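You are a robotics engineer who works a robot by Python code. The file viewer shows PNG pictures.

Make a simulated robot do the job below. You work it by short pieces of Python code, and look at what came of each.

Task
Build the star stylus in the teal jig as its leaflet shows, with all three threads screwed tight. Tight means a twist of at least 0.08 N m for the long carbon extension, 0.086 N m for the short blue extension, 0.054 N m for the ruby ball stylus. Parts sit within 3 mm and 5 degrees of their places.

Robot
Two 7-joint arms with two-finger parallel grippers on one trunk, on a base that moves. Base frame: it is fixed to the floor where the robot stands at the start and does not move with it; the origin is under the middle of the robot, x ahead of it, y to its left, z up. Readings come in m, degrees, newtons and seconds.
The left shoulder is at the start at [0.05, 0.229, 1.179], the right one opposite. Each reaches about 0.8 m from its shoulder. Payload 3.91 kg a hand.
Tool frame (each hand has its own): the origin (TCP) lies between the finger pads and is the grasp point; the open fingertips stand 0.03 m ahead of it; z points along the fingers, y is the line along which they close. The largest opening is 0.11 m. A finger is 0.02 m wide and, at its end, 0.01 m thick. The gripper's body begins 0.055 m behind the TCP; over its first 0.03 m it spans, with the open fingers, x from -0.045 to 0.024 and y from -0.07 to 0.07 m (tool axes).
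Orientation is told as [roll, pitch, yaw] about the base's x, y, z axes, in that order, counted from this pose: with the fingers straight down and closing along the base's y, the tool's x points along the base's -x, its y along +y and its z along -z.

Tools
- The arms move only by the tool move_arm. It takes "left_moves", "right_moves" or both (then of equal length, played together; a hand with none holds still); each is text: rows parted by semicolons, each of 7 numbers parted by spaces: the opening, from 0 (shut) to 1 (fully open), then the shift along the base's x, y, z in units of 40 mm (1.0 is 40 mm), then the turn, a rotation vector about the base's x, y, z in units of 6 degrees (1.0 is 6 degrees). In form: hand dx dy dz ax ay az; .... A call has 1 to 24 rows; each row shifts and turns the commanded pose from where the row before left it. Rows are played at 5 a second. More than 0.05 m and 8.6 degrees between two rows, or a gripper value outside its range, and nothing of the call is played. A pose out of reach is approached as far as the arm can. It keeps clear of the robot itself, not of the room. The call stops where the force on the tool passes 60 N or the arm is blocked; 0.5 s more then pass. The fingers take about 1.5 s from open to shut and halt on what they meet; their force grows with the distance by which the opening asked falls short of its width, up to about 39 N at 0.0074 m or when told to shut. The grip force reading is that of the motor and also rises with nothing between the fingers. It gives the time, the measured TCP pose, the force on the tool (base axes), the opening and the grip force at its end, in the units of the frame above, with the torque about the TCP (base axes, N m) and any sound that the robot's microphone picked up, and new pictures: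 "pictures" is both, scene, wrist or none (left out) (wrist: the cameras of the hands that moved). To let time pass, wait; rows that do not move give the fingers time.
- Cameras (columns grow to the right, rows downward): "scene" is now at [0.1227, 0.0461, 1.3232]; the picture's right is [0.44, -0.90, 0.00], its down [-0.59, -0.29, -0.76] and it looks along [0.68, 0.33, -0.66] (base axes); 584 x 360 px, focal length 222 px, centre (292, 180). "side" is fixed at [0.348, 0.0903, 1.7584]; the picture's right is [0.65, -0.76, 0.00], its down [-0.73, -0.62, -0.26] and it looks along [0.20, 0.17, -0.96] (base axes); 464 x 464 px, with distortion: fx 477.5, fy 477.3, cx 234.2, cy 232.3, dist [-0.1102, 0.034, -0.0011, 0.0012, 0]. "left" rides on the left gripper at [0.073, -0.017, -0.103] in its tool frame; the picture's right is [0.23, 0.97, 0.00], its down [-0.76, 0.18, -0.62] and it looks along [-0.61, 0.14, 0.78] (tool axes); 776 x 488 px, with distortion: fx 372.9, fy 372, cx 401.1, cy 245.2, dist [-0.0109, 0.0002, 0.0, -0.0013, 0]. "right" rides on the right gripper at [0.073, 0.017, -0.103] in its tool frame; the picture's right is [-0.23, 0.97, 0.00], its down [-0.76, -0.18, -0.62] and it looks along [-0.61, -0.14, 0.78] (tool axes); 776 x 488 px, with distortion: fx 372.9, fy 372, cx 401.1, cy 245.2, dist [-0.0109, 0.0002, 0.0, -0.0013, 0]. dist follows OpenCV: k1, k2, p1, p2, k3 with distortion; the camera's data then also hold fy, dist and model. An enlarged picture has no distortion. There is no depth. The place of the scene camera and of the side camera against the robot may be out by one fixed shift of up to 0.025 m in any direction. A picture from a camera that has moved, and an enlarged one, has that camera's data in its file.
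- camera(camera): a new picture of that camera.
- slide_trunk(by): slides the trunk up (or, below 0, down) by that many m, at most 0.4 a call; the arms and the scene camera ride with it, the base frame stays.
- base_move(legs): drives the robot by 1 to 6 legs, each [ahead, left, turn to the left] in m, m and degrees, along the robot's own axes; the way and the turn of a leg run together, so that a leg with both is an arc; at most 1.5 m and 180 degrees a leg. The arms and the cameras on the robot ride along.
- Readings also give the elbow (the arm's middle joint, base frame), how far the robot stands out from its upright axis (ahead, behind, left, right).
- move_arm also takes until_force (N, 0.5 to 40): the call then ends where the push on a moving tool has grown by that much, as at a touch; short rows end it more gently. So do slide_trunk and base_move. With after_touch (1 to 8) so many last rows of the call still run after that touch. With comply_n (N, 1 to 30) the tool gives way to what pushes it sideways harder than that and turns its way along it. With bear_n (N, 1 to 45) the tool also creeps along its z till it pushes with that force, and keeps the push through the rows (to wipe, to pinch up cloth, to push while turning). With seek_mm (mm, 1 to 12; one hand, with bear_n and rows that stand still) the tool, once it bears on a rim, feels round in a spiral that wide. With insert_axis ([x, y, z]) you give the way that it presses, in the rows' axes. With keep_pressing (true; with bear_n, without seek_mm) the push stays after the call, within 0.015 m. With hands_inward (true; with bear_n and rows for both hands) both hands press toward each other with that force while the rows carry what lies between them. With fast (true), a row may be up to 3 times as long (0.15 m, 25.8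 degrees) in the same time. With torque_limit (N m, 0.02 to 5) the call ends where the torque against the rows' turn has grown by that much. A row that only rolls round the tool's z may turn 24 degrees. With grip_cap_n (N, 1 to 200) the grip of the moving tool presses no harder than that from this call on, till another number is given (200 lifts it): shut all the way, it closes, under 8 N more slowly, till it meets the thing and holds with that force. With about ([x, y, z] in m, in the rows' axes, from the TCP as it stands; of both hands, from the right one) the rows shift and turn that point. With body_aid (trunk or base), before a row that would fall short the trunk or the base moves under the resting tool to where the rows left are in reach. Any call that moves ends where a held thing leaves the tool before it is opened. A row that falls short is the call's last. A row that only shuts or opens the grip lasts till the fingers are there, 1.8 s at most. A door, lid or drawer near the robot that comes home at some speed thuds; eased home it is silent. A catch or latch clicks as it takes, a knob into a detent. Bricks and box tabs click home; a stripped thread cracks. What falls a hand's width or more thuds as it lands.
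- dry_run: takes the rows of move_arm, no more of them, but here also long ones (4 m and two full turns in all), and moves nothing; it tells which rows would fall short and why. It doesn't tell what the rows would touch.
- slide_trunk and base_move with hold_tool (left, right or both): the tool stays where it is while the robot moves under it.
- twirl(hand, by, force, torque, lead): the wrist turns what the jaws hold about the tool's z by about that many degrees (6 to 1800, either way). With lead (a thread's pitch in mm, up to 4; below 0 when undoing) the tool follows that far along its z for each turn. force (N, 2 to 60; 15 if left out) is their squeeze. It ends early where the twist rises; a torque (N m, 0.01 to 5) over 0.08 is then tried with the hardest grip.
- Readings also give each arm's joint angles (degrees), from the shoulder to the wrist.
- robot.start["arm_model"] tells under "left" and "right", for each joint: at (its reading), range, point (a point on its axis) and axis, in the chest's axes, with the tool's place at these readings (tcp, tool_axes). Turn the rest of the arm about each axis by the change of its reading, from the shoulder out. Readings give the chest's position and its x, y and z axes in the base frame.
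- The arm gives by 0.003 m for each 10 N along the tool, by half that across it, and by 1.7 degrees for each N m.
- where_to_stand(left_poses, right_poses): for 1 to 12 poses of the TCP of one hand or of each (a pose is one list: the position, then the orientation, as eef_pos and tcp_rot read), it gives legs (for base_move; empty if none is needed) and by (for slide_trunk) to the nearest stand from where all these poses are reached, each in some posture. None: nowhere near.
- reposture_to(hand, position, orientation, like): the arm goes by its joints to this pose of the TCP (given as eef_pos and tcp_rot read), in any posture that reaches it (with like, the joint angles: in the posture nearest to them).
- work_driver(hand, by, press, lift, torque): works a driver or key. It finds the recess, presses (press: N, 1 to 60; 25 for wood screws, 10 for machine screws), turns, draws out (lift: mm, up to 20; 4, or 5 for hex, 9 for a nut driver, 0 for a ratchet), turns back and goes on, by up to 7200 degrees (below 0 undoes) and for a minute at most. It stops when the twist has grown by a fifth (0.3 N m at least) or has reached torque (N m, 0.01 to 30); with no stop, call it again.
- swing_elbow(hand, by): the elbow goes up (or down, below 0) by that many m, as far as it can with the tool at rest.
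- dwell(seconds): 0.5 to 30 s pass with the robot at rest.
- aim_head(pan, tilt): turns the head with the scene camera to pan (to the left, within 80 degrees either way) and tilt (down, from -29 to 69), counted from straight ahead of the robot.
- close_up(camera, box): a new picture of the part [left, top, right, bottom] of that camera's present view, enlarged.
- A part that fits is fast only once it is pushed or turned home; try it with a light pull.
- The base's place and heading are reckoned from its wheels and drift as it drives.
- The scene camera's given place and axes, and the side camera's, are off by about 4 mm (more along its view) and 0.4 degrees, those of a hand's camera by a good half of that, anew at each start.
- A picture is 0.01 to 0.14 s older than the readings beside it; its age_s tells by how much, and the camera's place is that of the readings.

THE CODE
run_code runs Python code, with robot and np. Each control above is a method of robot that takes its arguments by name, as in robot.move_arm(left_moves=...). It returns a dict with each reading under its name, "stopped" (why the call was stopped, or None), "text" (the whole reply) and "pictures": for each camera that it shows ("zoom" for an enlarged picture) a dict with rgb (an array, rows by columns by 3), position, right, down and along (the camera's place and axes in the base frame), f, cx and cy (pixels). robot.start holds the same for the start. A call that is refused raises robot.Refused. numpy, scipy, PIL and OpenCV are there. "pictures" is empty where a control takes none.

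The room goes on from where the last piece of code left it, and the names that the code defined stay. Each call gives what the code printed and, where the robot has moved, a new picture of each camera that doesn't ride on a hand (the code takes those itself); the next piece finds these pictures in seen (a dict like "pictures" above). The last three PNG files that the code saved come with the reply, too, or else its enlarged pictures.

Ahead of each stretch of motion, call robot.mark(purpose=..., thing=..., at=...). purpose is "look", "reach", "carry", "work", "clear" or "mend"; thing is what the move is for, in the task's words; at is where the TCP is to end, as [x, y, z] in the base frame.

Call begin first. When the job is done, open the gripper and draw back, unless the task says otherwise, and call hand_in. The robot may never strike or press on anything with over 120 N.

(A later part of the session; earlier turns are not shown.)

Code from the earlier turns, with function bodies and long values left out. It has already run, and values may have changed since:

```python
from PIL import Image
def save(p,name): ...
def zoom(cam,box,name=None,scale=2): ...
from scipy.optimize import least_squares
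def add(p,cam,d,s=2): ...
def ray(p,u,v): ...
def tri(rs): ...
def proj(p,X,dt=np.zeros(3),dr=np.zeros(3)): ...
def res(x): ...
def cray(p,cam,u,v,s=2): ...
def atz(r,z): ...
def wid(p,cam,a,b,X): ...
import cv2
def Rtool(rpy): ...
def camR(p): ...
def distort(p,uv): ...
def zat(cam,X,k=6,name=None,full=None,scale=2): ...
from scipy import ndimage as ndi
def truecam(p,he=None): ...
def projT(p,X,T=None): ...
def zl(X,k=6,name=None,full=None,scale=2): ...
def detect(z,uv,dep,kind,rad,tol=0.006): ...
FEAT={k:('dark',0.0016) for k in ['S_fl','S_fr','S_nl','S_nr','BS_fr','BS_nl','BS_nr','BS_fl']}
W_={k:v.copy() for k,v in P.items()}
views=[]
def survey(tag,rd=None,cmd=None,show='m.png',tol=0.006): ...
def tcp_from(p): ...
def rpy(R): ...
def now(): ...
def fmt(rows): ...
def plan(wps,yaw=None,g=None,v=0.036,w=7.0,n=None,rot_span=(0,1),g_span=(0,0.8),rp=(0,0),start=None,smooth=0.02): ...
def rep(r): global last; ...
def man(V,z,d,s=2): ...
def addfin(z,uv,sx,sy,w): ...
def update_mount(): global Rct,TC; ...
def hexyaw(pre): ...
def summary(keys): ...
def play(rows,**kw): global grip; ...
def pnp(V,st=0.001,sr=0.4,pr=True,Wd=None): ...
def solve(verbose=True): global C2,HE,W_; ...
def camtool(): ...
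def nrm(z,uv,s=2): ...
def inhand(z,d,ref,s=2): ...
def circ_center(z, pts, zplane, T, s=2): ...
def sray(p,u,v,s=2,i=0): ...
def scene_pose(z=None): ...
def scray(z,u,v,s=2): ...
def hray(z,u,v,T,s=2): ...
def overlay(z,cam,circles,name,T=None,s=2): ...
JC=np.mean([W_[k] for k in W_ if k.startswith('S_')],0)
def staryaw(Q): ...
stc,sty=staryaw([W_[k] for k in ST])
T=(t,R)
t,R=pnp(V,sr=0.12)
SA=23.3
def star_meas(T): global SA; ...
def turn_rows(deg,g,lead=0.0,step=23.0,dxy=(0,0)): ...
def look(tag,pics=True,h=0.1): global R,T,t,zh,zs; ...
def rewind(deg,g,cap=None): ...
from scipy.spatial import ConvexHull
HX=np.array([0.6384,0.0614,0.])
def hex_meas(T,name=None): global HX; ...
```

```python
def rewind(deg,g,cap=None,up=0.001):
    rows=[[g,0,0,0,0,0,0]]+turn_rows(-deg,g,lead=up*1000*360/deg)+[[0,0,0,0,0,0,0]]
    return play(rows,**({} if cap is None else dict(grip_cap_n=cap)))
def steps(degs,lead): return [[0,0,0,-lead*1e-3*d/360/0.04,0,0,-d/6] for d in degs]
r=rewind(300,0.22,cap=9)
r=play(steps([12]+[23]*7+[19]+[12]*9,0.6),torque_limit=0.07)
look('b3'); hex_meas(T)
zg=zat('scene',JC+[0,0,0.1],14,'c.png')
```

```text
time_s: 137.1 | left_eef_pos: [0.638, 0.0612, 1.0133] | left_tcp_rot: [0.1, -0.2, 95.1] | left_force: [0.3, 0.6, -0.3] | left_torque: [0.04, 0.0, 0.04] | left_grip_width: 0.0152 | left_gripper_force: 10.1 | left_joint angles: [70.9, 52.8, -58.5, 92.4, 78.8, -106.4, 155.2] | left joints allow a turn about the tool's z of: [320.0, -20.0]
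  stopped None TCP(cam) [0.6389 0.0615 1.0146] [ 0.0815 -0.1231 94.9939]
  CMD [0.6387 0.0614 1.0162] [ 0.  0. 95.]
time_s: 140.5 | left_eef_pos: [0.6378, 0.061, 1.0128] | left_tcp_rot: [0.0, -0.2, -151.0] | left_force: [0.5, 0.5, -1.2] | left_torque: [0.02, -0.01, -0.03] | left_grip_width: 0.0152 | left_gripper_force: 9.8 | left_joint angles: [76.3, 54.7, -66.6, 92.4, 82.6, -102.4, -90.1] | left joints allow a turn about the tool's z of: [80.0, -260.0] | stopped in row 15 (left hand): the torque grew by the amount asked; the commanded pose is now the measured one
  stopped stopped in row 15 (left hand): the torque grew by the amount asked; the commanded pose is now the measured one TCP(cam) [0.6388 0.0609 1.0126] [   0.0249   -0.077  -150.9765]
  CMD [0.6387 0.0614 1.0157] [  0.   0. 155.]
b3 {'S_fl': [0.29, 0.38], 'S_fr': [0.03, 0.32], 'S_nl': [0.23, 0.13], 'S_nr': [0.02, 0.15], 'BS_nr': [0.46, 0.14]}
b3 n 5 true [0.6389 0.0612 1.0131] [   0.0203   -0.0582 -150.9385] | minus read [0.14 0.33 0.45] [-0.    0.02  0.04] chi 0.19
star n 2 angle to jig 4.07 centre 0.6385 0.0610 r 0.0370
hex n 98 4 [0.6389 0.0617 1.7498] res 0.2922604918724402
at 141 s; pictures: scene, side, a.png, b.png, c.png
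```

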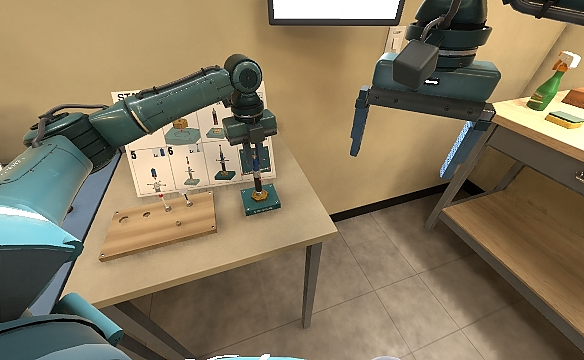

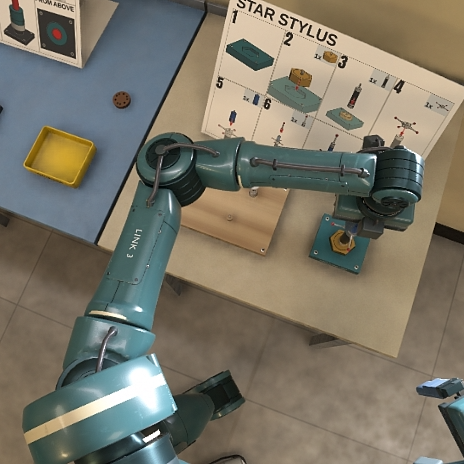

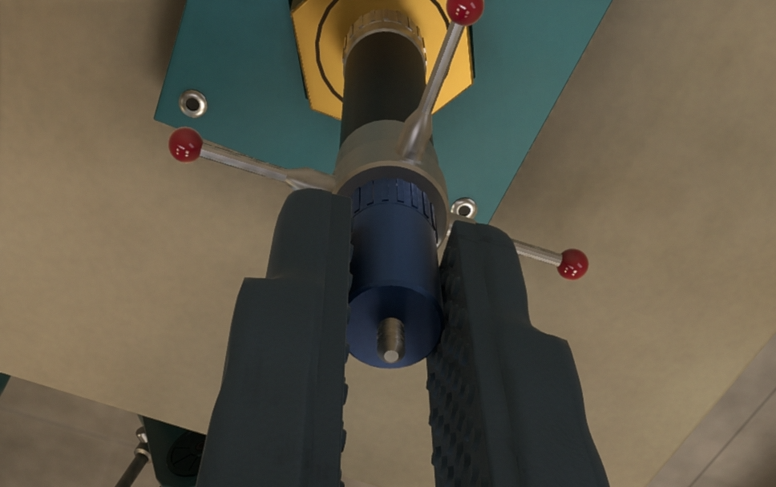

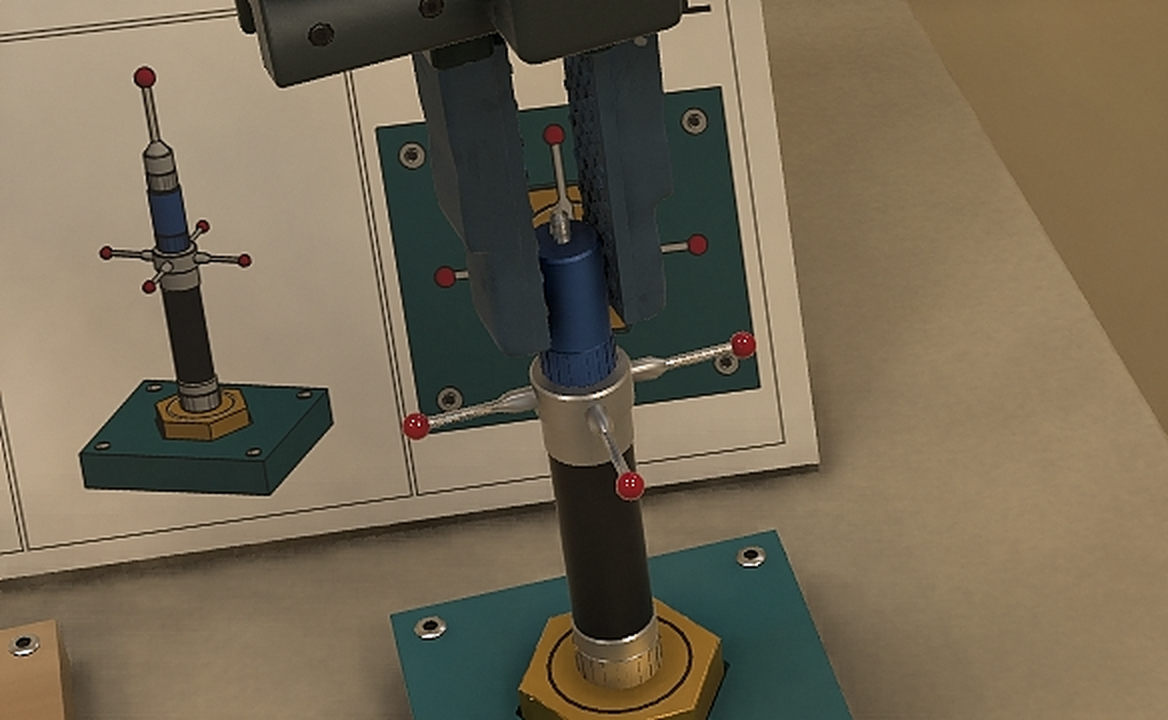

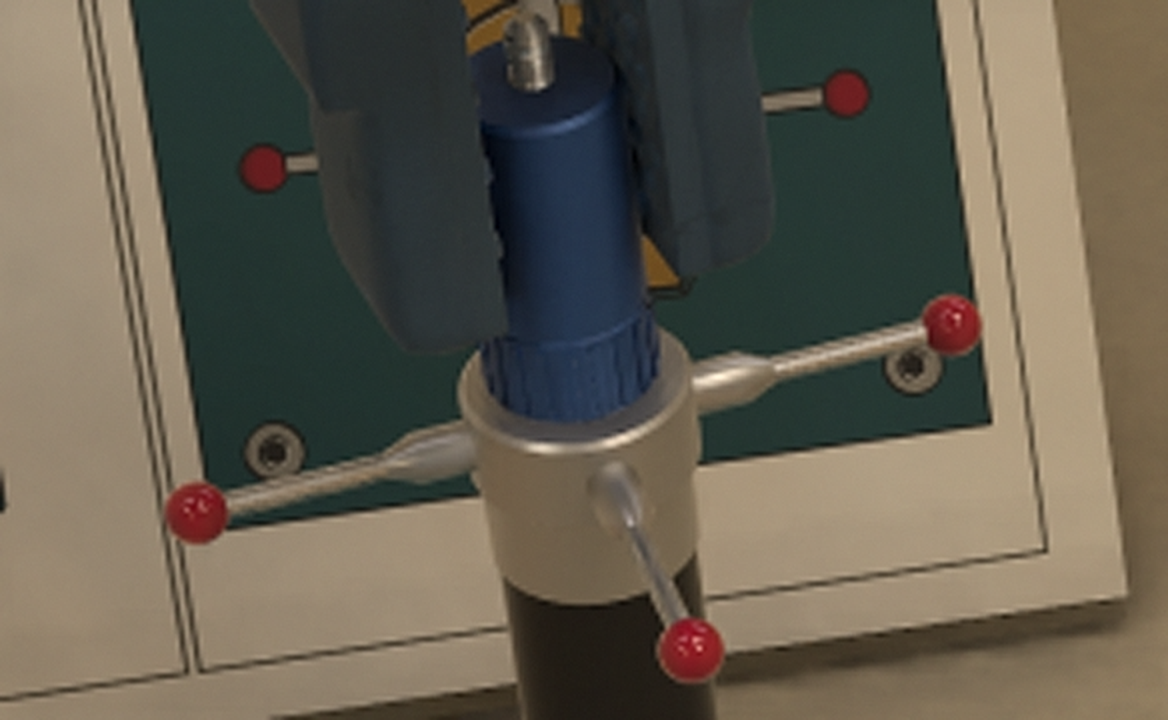

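```python
CMD=[t.copy(),R.copy()]
r=play([[0,0,0,0,0,0,0]]+steps([1.5,1.5,1.5,1.0,1.0],0),grip_cap_n=200)
look('b4',pics=False); hex_meas(T)
zk=zl(t-[0,0,0.035],6,'a.png')
```

```text
time_s: 142.0 | left_eef_pos: [0.6378, 0.061, 1.0128] | left_tcp_rot: [0.0, -0.1, -157.1] | left_force: [-0.6, 0.2, -0.2] | left_torque: [-0.01, -0.03, 0.12] | left_grip_width: 0.0148 | left_gripper_force: 33.1 | left_joint angles: [76.3, 54.7, -66.6, 92.4, 82.6, -102.4, -96.2] | left joints allow a turn about the tool's z of: [70.0, -270.0]
  stopped None TCP(cam) [0.6393 0.0615 1.014 ] [   0.0765   -0.0559 -157.1227]
  CMD [0.6389 0.0612 1.0131] [   0.0203   -0.0582 -157.4385]
b4 {'S_fl': [0.14, -0.37], 'S_fr': [0.41, -0.13], 'S_nl': [-0.05, -0.12], 'S_nr': [0.17, 0.14], 'BS_nr': [-0.48, -0.21]}
b4 n 5 true [0.6389 0.0614 1.0131] [   0.0763   -0.0648 -157.0447] | minus read [-0.38 -0.08 -0.86] [-0.   -0.01  0.08] chi 0.19
star n 2 angle to jig 0.06 centre 0.6384 0.0611 r 0.0370
hex n 97 4 [ 0.639   0.0617 -1.9288] res 0.23908055207732948
at 142 s; pictures: scene, side, a.png
```

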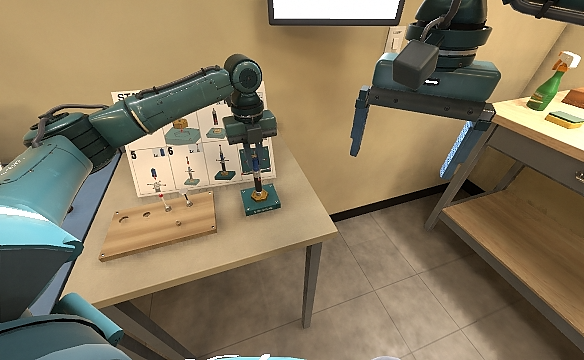

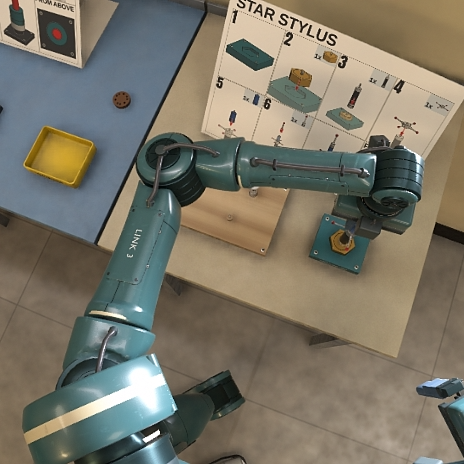

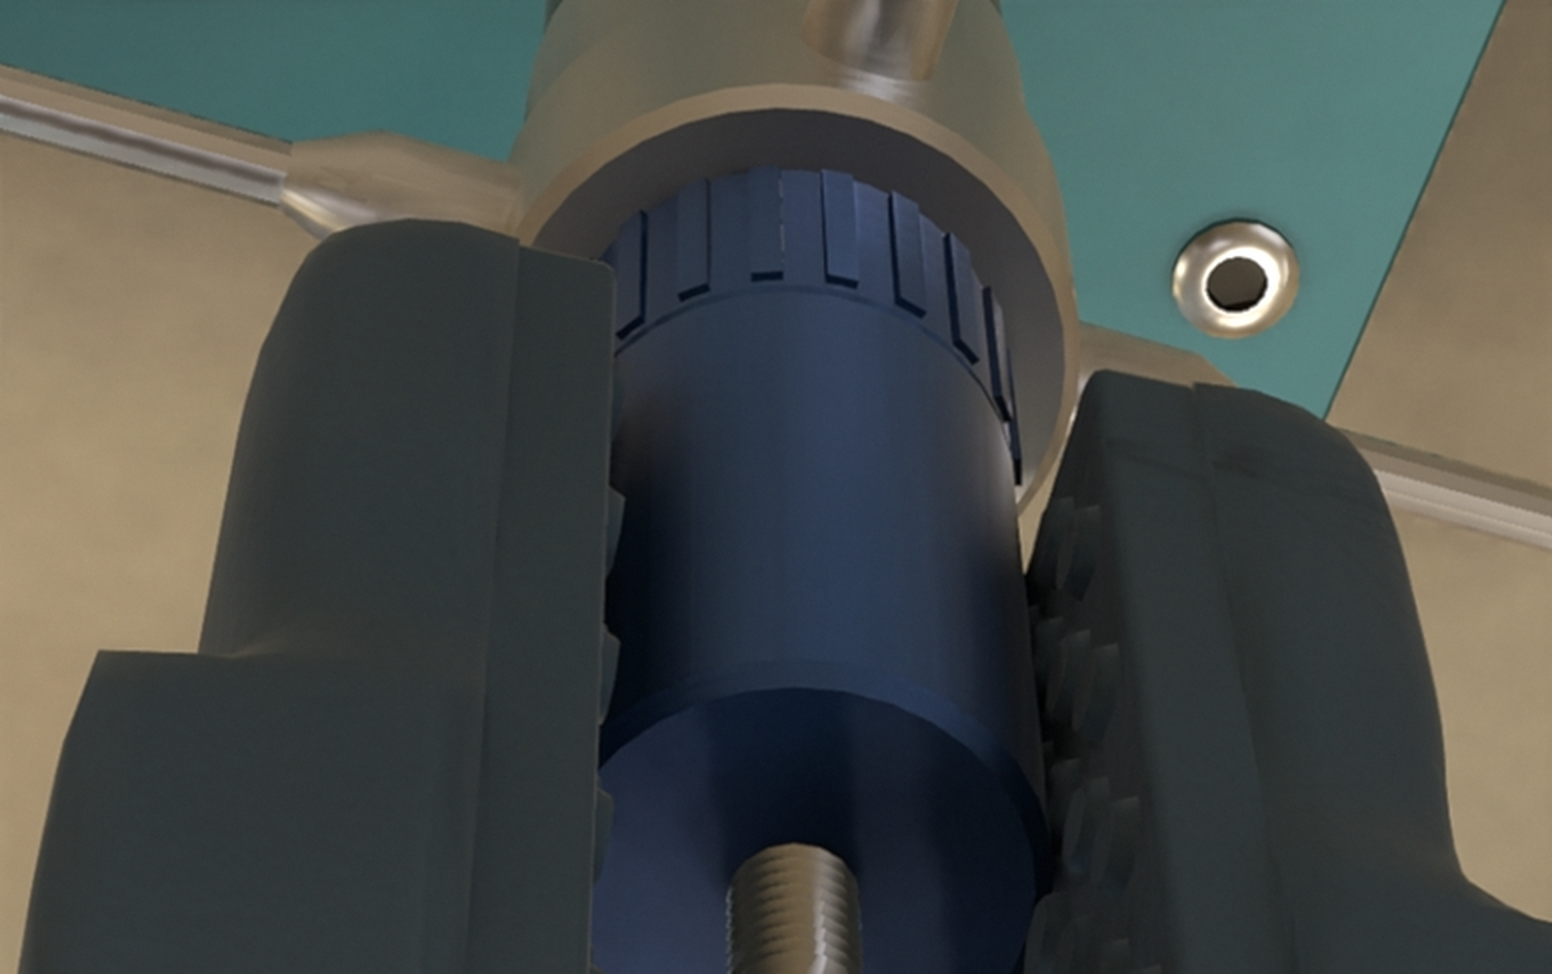

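```python
r=play(steps([1.0,1.0],0))
look('b5',pics=False); hex_meas(T)
zk2=zl(t-[0,0,0.035],6,'a.png'); print(zk['cx'],zk['cy'],zk2['cx'],zk2['cy'])
```

```text
time_s: 142.6 | left_eef_pos: [0.6378, 0.061, 1.0128] | left_tcp_rot: [0.1, -0.1, -158.9] | left_force: [-0.4, 0.9, -0.3] | left_torque: [-0.02, 0.02, 0.07] | left_grip_width: 0.0148 | left_gripper_force: 33.6 | left_joint angles: [76.3, 54.7, -66.6, 92.4, 82.6, -102.3, -98.2] | left joints allow a turn about the tool's z of: [70.0, -270.0]
  stopped None TCP(cam) [0.6391 0.062  1.0122] [   0.0987   -0.093  -159.0326]
  CMD [0.6389 0.0612 1.0131] [   0.0203   -0.0582 -159.4385]
b5 {'S_fl': [-0.26, -0.72], 'S_fr': [-0.49, -0.65], 'S_nl': [-0.38, -0.93], 'S_nr': [-0.48, -0.84], 'BS_nr': [-0.27, -1.0]}
b5 n 5 true [0.6389 0.0615 1.0131] [   0.1184   -0.1216 -158.9649] | minus read [-0.13 -0.52  0.9 ] [ 0.02 -0.03  0.07] chi 0.18
star n 2 angle to jig -0.09 centre 0.6384 0.0612 r 0.0370
hex n 108 4 [ 0.6389  0.0617 -2.2449] res 0.3191888955930089
361.1 608.7 355.0 596.5
at 143 s; pictures: scene, side, a.png
```

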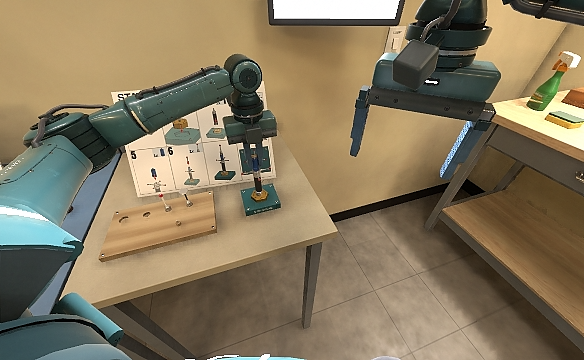

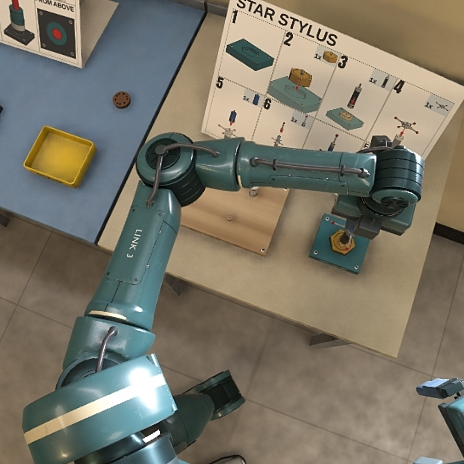

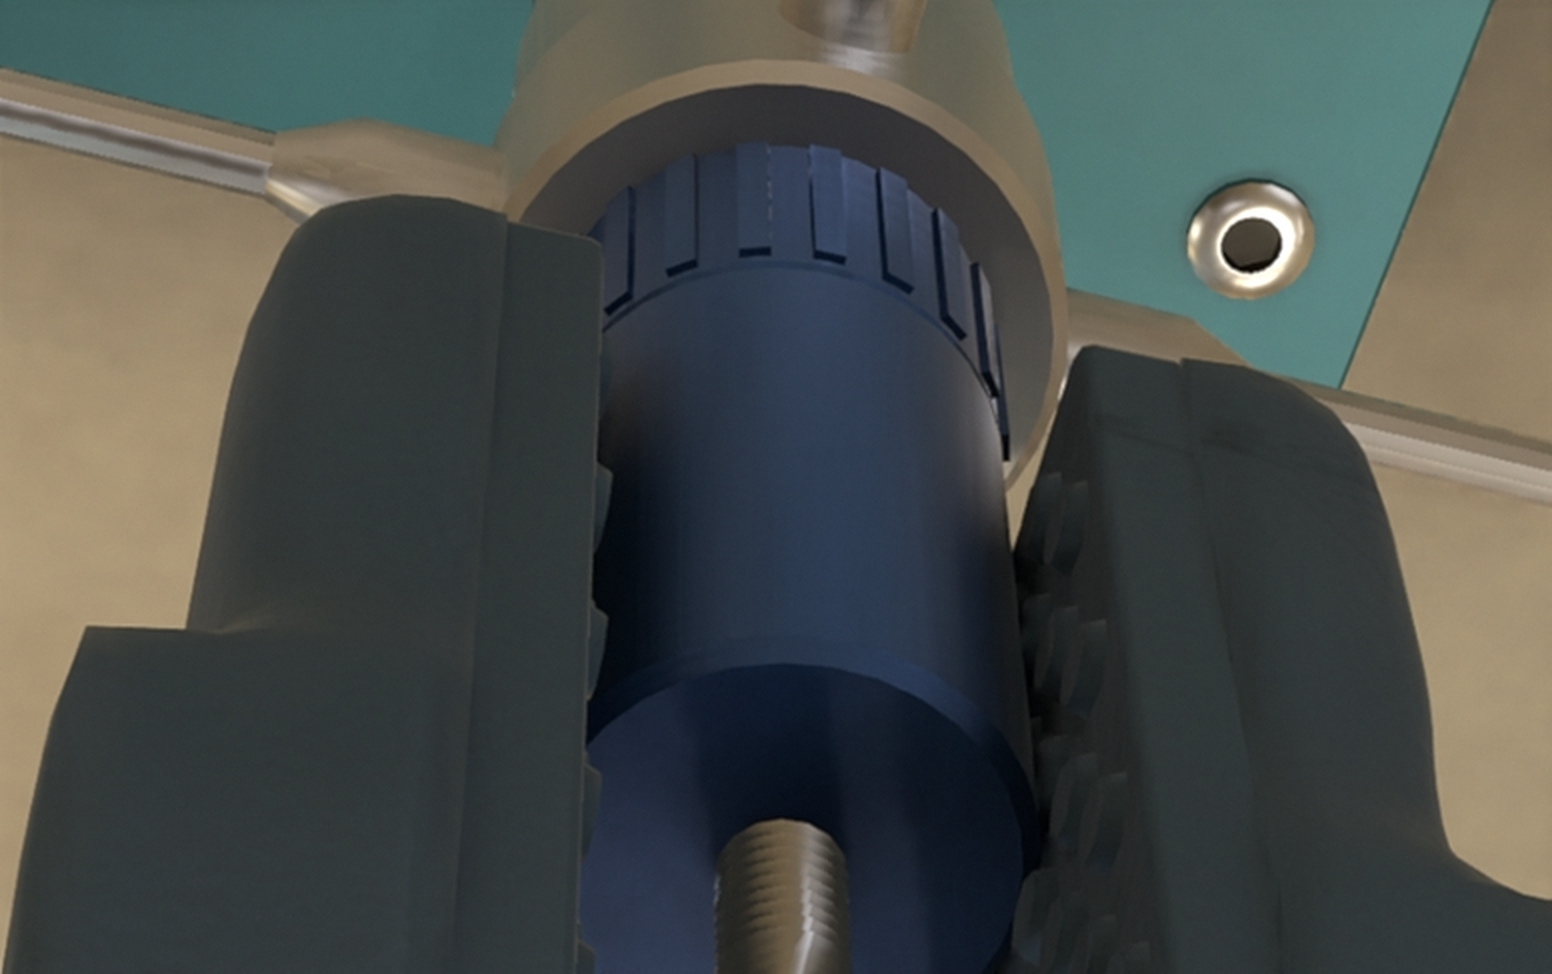

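```python
import io,contextlib
tq=[0.12,0.07]
for i in range(6):
    with contextlib.redirect_stdout(io.StringIO()):
        r=play(steps([1.5,1.5],0)); look('b6_%d'%i,pics=False); hex_meas(T)
    tq.append(r['left_torque'][2]); print('yaw %.2f'%rpy(R)[2],r['left_torque'],r['left_force'],'star %.2f hex %.2f'%(SA-19.39,HX[2]),[l for l in r['text'].split('\n') if 'sound' in l or 'heard' in l])
    if np.mean(tq[-2:])>=0.135 or SA-19.39<-1.5 or 'crack' in r['text']: break
zk3=zl(t-[0,0,0.035],6,'a.png',scale=1); print(zk3['cx'],zk3['cy'])
```

```text
yaw -161.90 [-0.02, 0.03, 0.11] [-0.4, 0.3, -0.4] star -0.18 hex -2.13 []
yaw -164.72 [-0.02, -0.03, 0.11] [-0.5, -0.6, 1.0] star -0.18 hex -1.83 []
yaw -167.82 [0.01, -0.02, 0.11] [0.0, 0.2, -0.6] star -1.29 hex -1.82 []
yaw -170.64 [0.01, 0.0, 0.16] [-0.3, 0.0, 0.2] star -1.47 hex -1.87 []
373.0 608.7
at 145 s; pictures: scene, side, a.png
```

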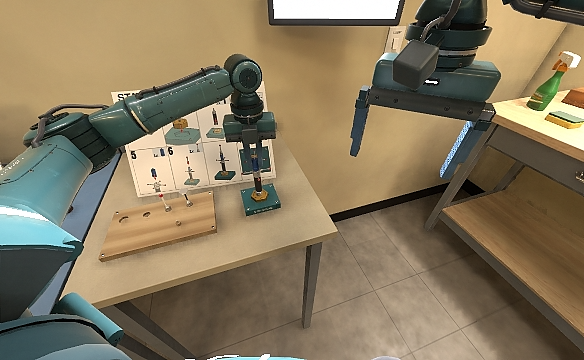

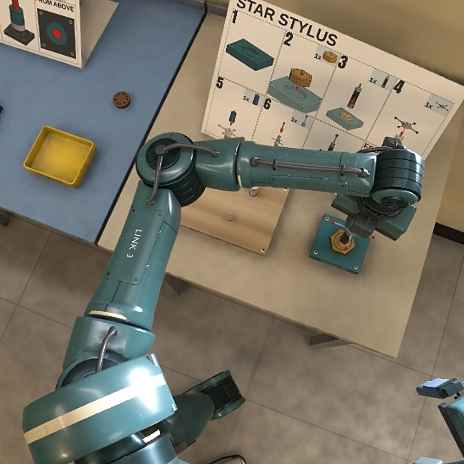

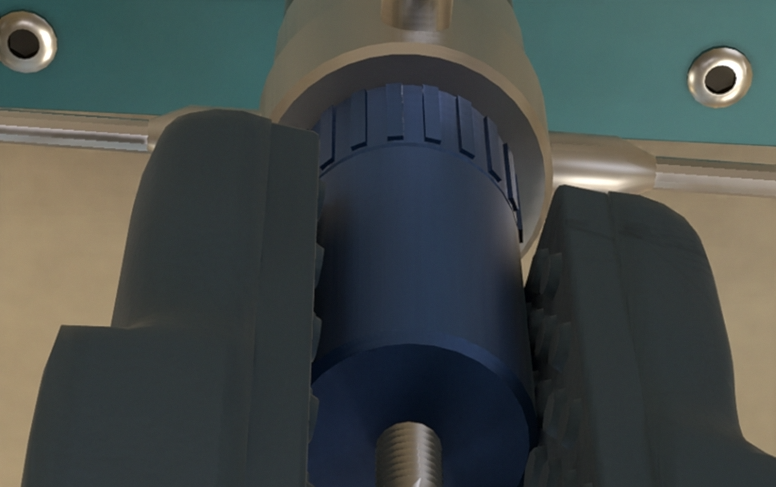

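```python
robot.mark(purpose="clear",thing="short blue extension",at=[0.6389,0.0614,1.05])
r=play([[0.25,0,0,0,0,0,0]])
look('b7',pics=False); hex_meas(T); zb7=zl(t-[0,0,0.02],3.5,'c.png'); Tb7=T
CMD[0]=t.copy()
rp_=np.array([0.5888,0.3089,0.8978])
robot.mark(purpose="reach",thing="ruby ball stylus",at=rp_.tolist())
c=CMD[0]
rows=plan([[c[0],c[1],1.085],[rp_[0],rp_[1],1.0],rp_+[0,0,0.001]],yaw=-40.6,g=0.28,g_span=(0,0.3),start=CMD,smooth=0.035,rot_span=(0.0,0.92),w=8.3)
d=robot.dry_run(left_moves=fmt(rows)); print(len(rows),d['text'])
assert d['text'].startswith('every row')
r=play(rows)
V=survey('r0',r); t,R=pnp(V,sr=0.12); T=(t,R)
zr0=zl(t-[0,0,0.01],2.2,'a.png'); s_bl=zoom('side',[312,190,392,270],'b.png')
```

```text
time_s: 145.5 | left_eef_pos: [0.6378, 0.0611, 1.0128] | left_tcp_rot: [0.0, -0.1, -171.2] | left_force: [-0.3, 0.8, 0.5] | left_mean force: [-0.23, 0.11, 0.21] | left_torque: [0.0, 0.03, -0.01] | left_grip_width: 0.0275 | left_gripper_force: 0.1 | left_joint angles: [76.3, 54.7, -66.7, 92.4, 82.6, -102.3, -110.4] | left joints allow a turn about the tool's z of: [60.0, -280.0]
  stopped None TCP(cam) [0.6383 0.0604 1.0131] [   0.0383   -0.0717 -171.2535]
  CMD [0.6389 0.0612 1.0131] [   0.0203   -0.0582 -171.4385]
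b7 {'S_fl': [0.65, 0.95], 'S_fr': [0.43, 0.94], 'S_nl': [0.58, 0.79], 'S_nr': [0.44, 0.76], 'BS_nr': [0.7, 0.86]}
b7 n 5 true [0.6388 0.0612 1.0131] [   0.039    -0.0164 -171.2571] | minus read [ 0.43  0.77 -0.06] [ 0.    0.06 -0.  ] chi 0.22
star n 2 angle to jig -1.36 centre 0.6382 0.0610 r 0.0371
hex n 76 3 [ 0.639   0.0615 -1.8182] res 0.05082956050389699
20 every row is in reach
time_s: 149.9 | left_eef_pos: [0.5875, 0.3091, 0.8978] | left_tcp_rot: [-0.2, 0.0, -40.7] | left_force: [0.9, 0.8, -0.7] | left_torque: [-0.02, -0.01, -0.03] | left_grip_width: 0.0304 | left_gripper_force: 0.1 | left_joint angles: [62.7, 93.0, -80.7, 100.4, 88.3, -72.1, -7.4] | left joints allow a turn about the tool's z of: [160.0, -170.0]
  stopped None TCP(cam) [0.5883 0.3098 0.8976] [ -0.1195   0.1481 -40.6639]
  CMD [0.5888 0.3089 0.8988] [  0.    0.  -40.6]
r0 {'BS_nr': [0.33, -1.1], 'ball': [0.27, -1.39]}
r0 n 2 true [0.5891 0.3091 0.8985] [ -0.0701   0.1471 -40.7285] | minus read [ 0.76 -0.68  0.92] [ 0.05 -0.   -0.06] chi 0.23
at 150 s; pictures: scene, side, m.png, a.png, b.png
```

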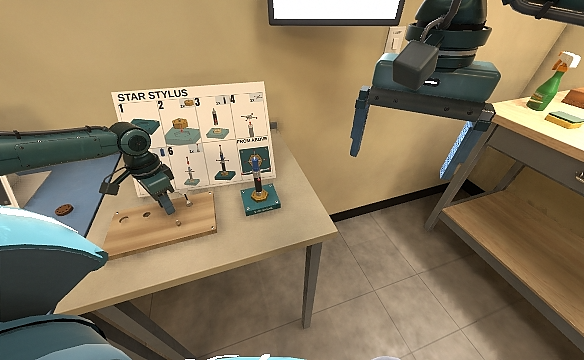

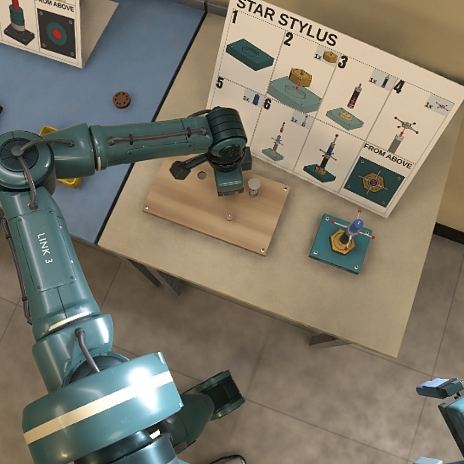

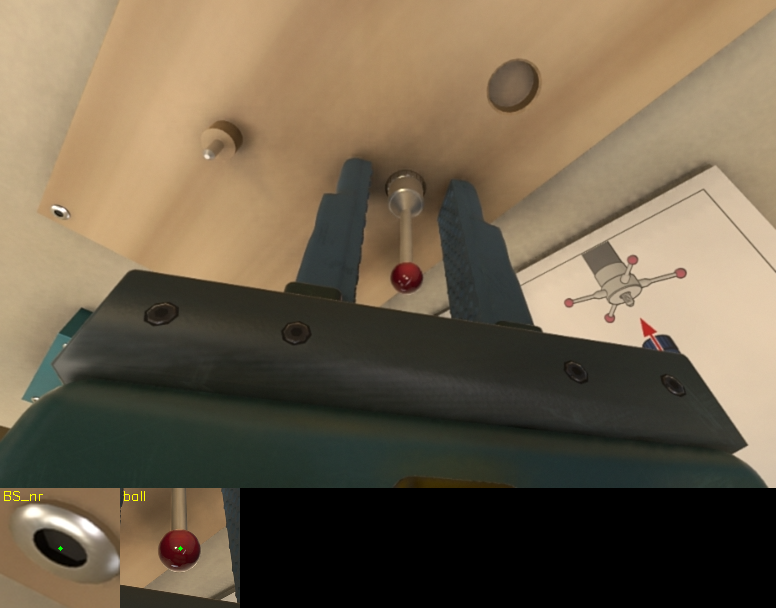

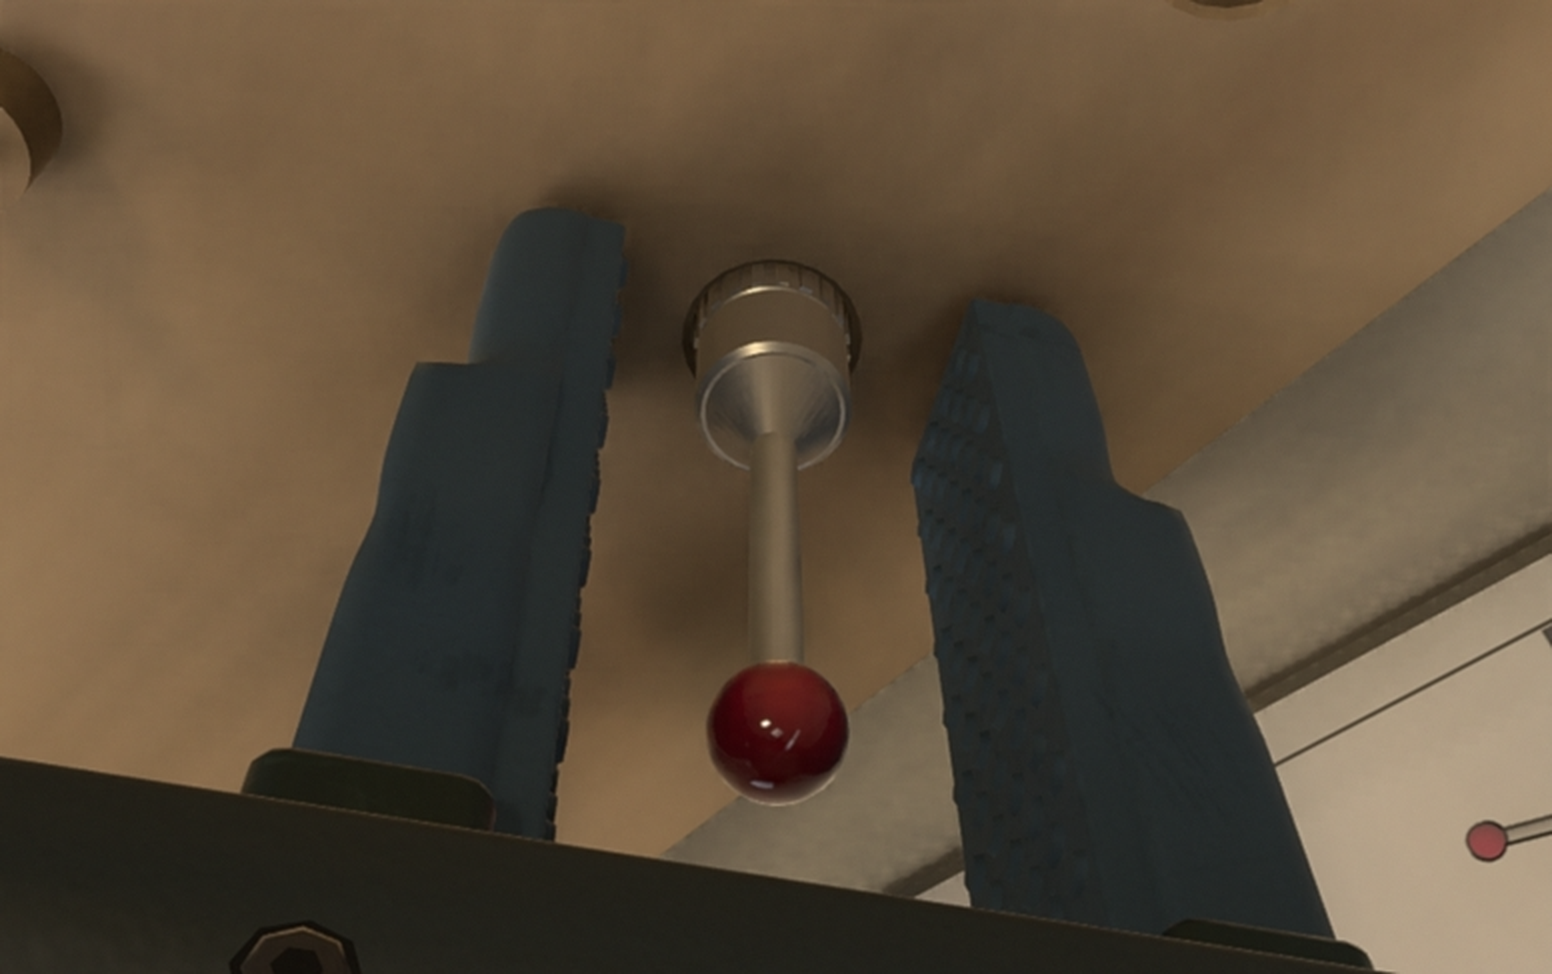

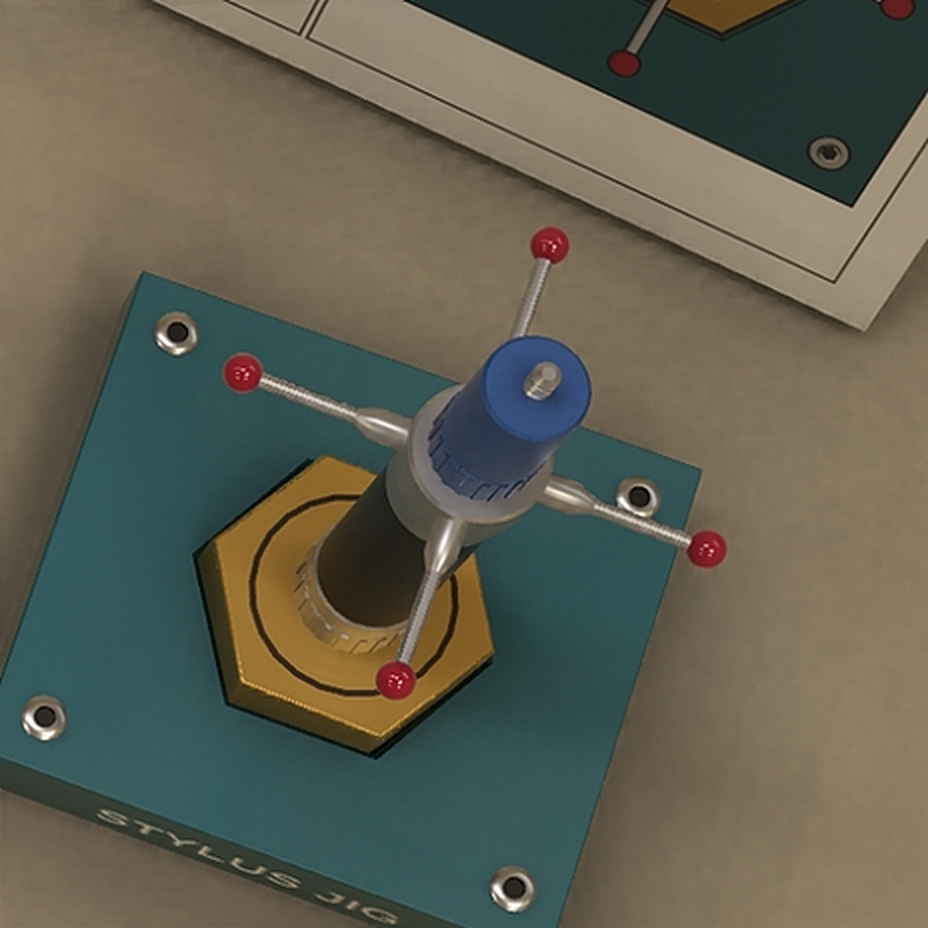

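```python
Q=[atz(sray(s_bl,*uv),0.9634) for uv in [(549.5,245),(706.5,549),(396,680.5),(243,373.5)]]
print('star',staryaw(Q),'stud',atz(sray(s_bl,548,374),1.0087),'top',atz(sray(s_bl,536,388.5),1.0017))
c_,rad,uv=circ_center(zr0,[(772,259),(682,338),(862,335),(694,376),(852,373),(712,280),(832,279)],0.865,T); print('hole',c_,rad,R.T@(c_-t)*1000)
c_,rad,uv=circ_center(zr0,[(773,353),(705,410),(841,410),(725,372),(821,372),(728,452),(818,452)],0.8775,T); print('top',c_,rad,R.T@(c_-t)*1000)
print('ball',R.T@(W_['ball']-t)*1000)
Image.fromarray(zb7['rgb']).resize((1552,974),Image.LANCZOS).save('c.png')
```

```text
star (array([0.6382, 0.0612, 0.9634]), np.float64(18.164316027647768)) stud [0.6384 0.0614 1.0087] top [0.6383 0.0613 1.0017]
hole [0.5893 0.3085 0.865 ] 0.008531752155935463 [-0.7174 -0.2674 33.5062]
top [0.5895 0.3084 0.8775] 0.005967358432417401 [-0.8195 -0.2756 21.0059]
ball [  0.1641  -0.4347 -20.6866]
at 150 s; pictures: c.png
```

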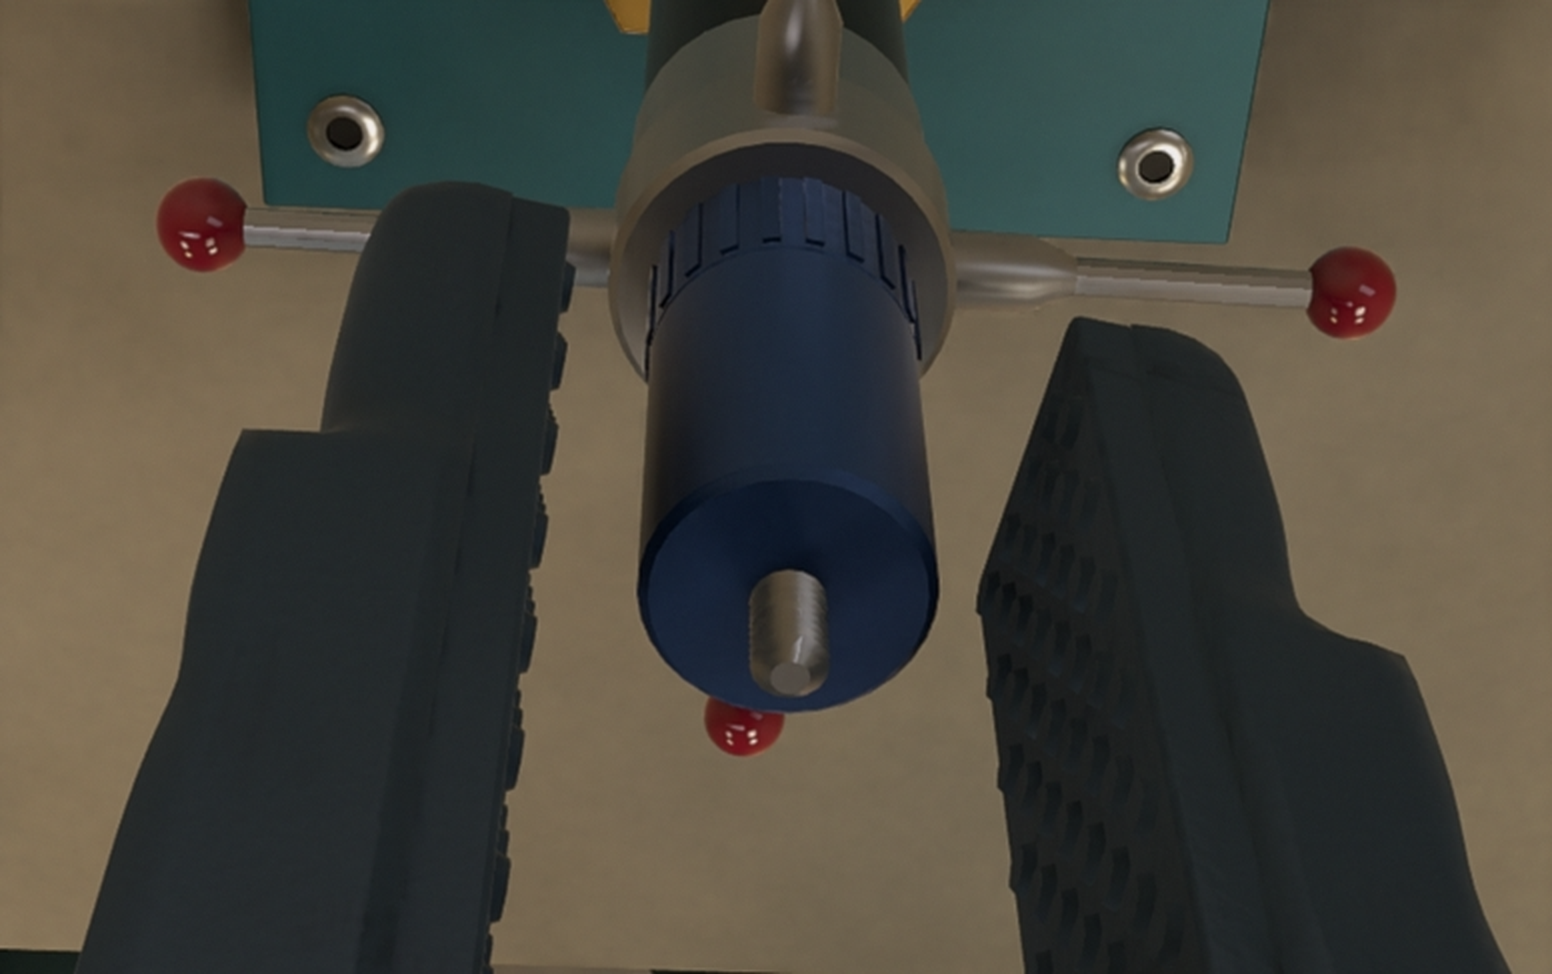

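```python
W_['r_hole']=np.array([0.5887,0.3088,0.865]); W_['r_top']=np.array([0.5887,0.3089,0.8778])
V=views[-1]
V['pts']['r_hole']=circ_center(zr0,[(772,259),(682,338),(862,335),(694,376),(852,373),(712,280),(832,279)],0.865,T)[2]
V['pts']['r_top']=uv; man(V,zr0,dict(ball=(778,732.5)))
zb=zl([0.5706,0.3607,0.865],5,'a.png',scale=1); zp=zl(stc,5,'b.png',scale=1)
t,R=pnp(V,sr=0.1); T=(t,R)
for k in ('r_hole','r_top','ball'): print(k,R.T@(W_[k]-t)*1000)
print('blue stud',tri([sray(s_bl,548,374),hray(zb7,790,679,Tb7)]))
```

```text
r0 n 4 true [0.5886 0.3094 0.8983] [ -0.165    0.1326 -40.5692] | minus read [ 0.34 -0.38  0.67] [-0.05 -0.02  0.09] chi 0.34
r_hole [-0.5381 -0.3606 33.2584]
r_top [-0.4435 -0.3215 20.4584]
ball [ -0.3553  -0.4259 -20.9364]
blue stud [0.6383 0.0613 1.0091]
at 150 s; pictures: a.png, b.png
```

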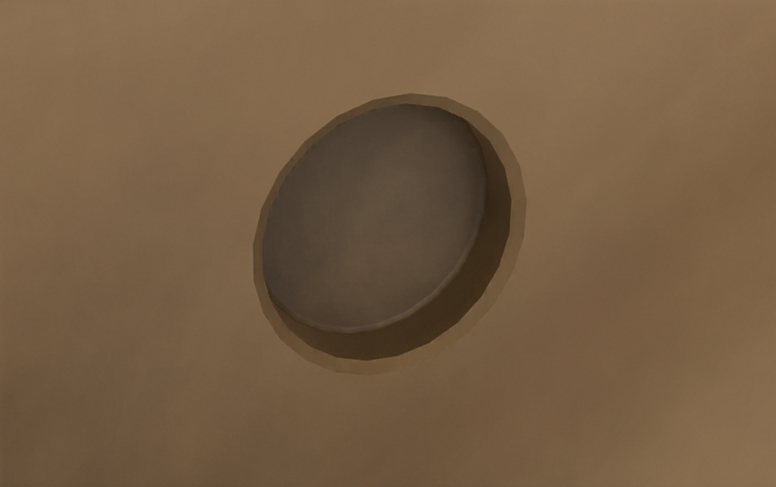

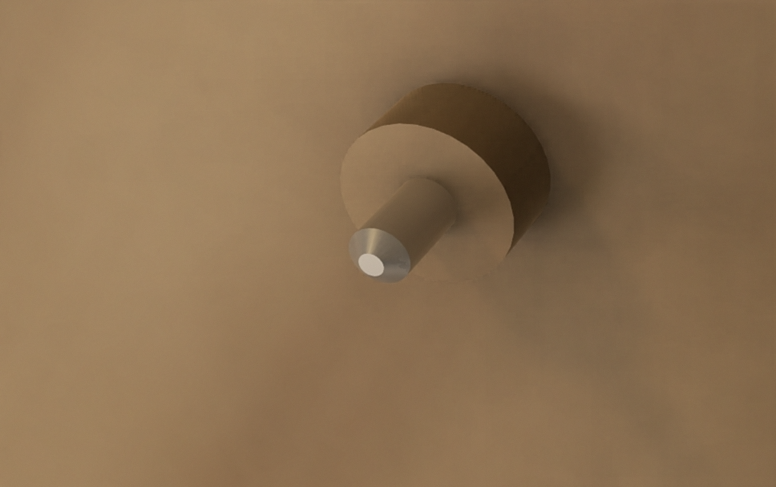

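```python
FEAT.pop('ball')
d=R@np.array([-0.00045,-0.00035,0.0007])/0.04
r=play([[0.24,d[0],d[1],d[2],0,0,0],[0,0,0,0,0,0,0]],grip_cap_n=20)
assert 0.011<r['left_grip_width']<0.016
robot.mark(purpose="carry",thing="ruby ball stylus",at=[0.6383,0.0613,1.044])
c=CMD[0]
rows=plan([[c[0],c[1],1.02],[0.6383,0.0614,1.095],[0.6383,0.0614,1.0545]],yaw=95,start=CMD,smooth=0.04,rot_span=(0.07,0.92),w=8.3)
d=robot.dry_run(left_moves=fmt(rows)); print(len(rows),d['text'])
assert d['text'].startswith('every row')
r=play(rows)
look('r1',pics=False)
zr1=zl(t-[0,0,0.015],2.5); z=zat('scene',JC+[0,0,0.14],6,'b.png')
cs=[(t+R@[0,0,0.0396],0.0072),(t+R@[0,0,0.0198],0.006),(t+R@[0,0,-0.0216],0.0003),([0.6383,0.0613,1.009],0.001),([0.6383,0.0613,1.002],0.0073)]
overlay(zr1,'left',cs,'a.png',T)
```

```text
time_s: 151.4 | left_eef_pos: [0.5888, 0.3084, 0.8987] | left_tcp_rot: [-0.2, 0.0, -40.4] | left_force: [-0.5, -0.5, 0.8] | left_torque: [0.01, 0.02, 0.01] | left_grip_width: 0.0134 | left_gripper_force: 17.2 | left_joint angles: [62.7, 92.9, -80.7, 100.5, 88.2, -72.1, -7.0] | left joints allow a turn about the tool's z of: [160.0, -170.0]
  stopped None TCP(cam) [0.5887 0.3093 0.8995] [ -0.212   -0.0087 -40.4234]
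  CMD [0.5889 0.3083 0.8981] [  0.    0.  -40.6]
22 every row is in reach
time_s: 156.1 | left_eef_pos: [0.6368, 0.0614, 1.0545] | left_tcp_rot: [0.1, 0.0, 94.8] | left_force: [0.2, -0.1, -0.1] | left_torque: [0.02, 0.02, -0.01] | left_grip_width: 0.013 | left_gripper_force: 18.1 | left_joint angles: [87.9, 55.2, -75.2, 91.3, 89.2, -103.1, 156.3] | left joints allow a turn about the tool's z of: [320.0, -10.0]
  stopped None TCP(cam) [0.639  0.0622 1.0542] [ 0.0991  0.007  94.9108]
  CMD [0.6383 0.0614 1.0545] [ 0.  0. 95.]
r1 {'S_fl': [-0.82, 0.63], 'S_fr': [-0.58, 0.77], 'S_nl': [-0.94, 0.94], 'S_nr': [-0.84, 0.93], 'BS_fr': [-0.95, 0.54]}
r1 n 5 true [0.6385 0.0614 1.0543] [ 0.1032  0.0534 95.0136] | minus read [-0.5  -0.83  0.06] [0.   0.05 0.1 ] chi 0.41
star n 3 angle to jig -1.29 centre 0.6382 0.0611 r 0.0371
at 156 s; pictures: scene, side, b.png, a.png
```

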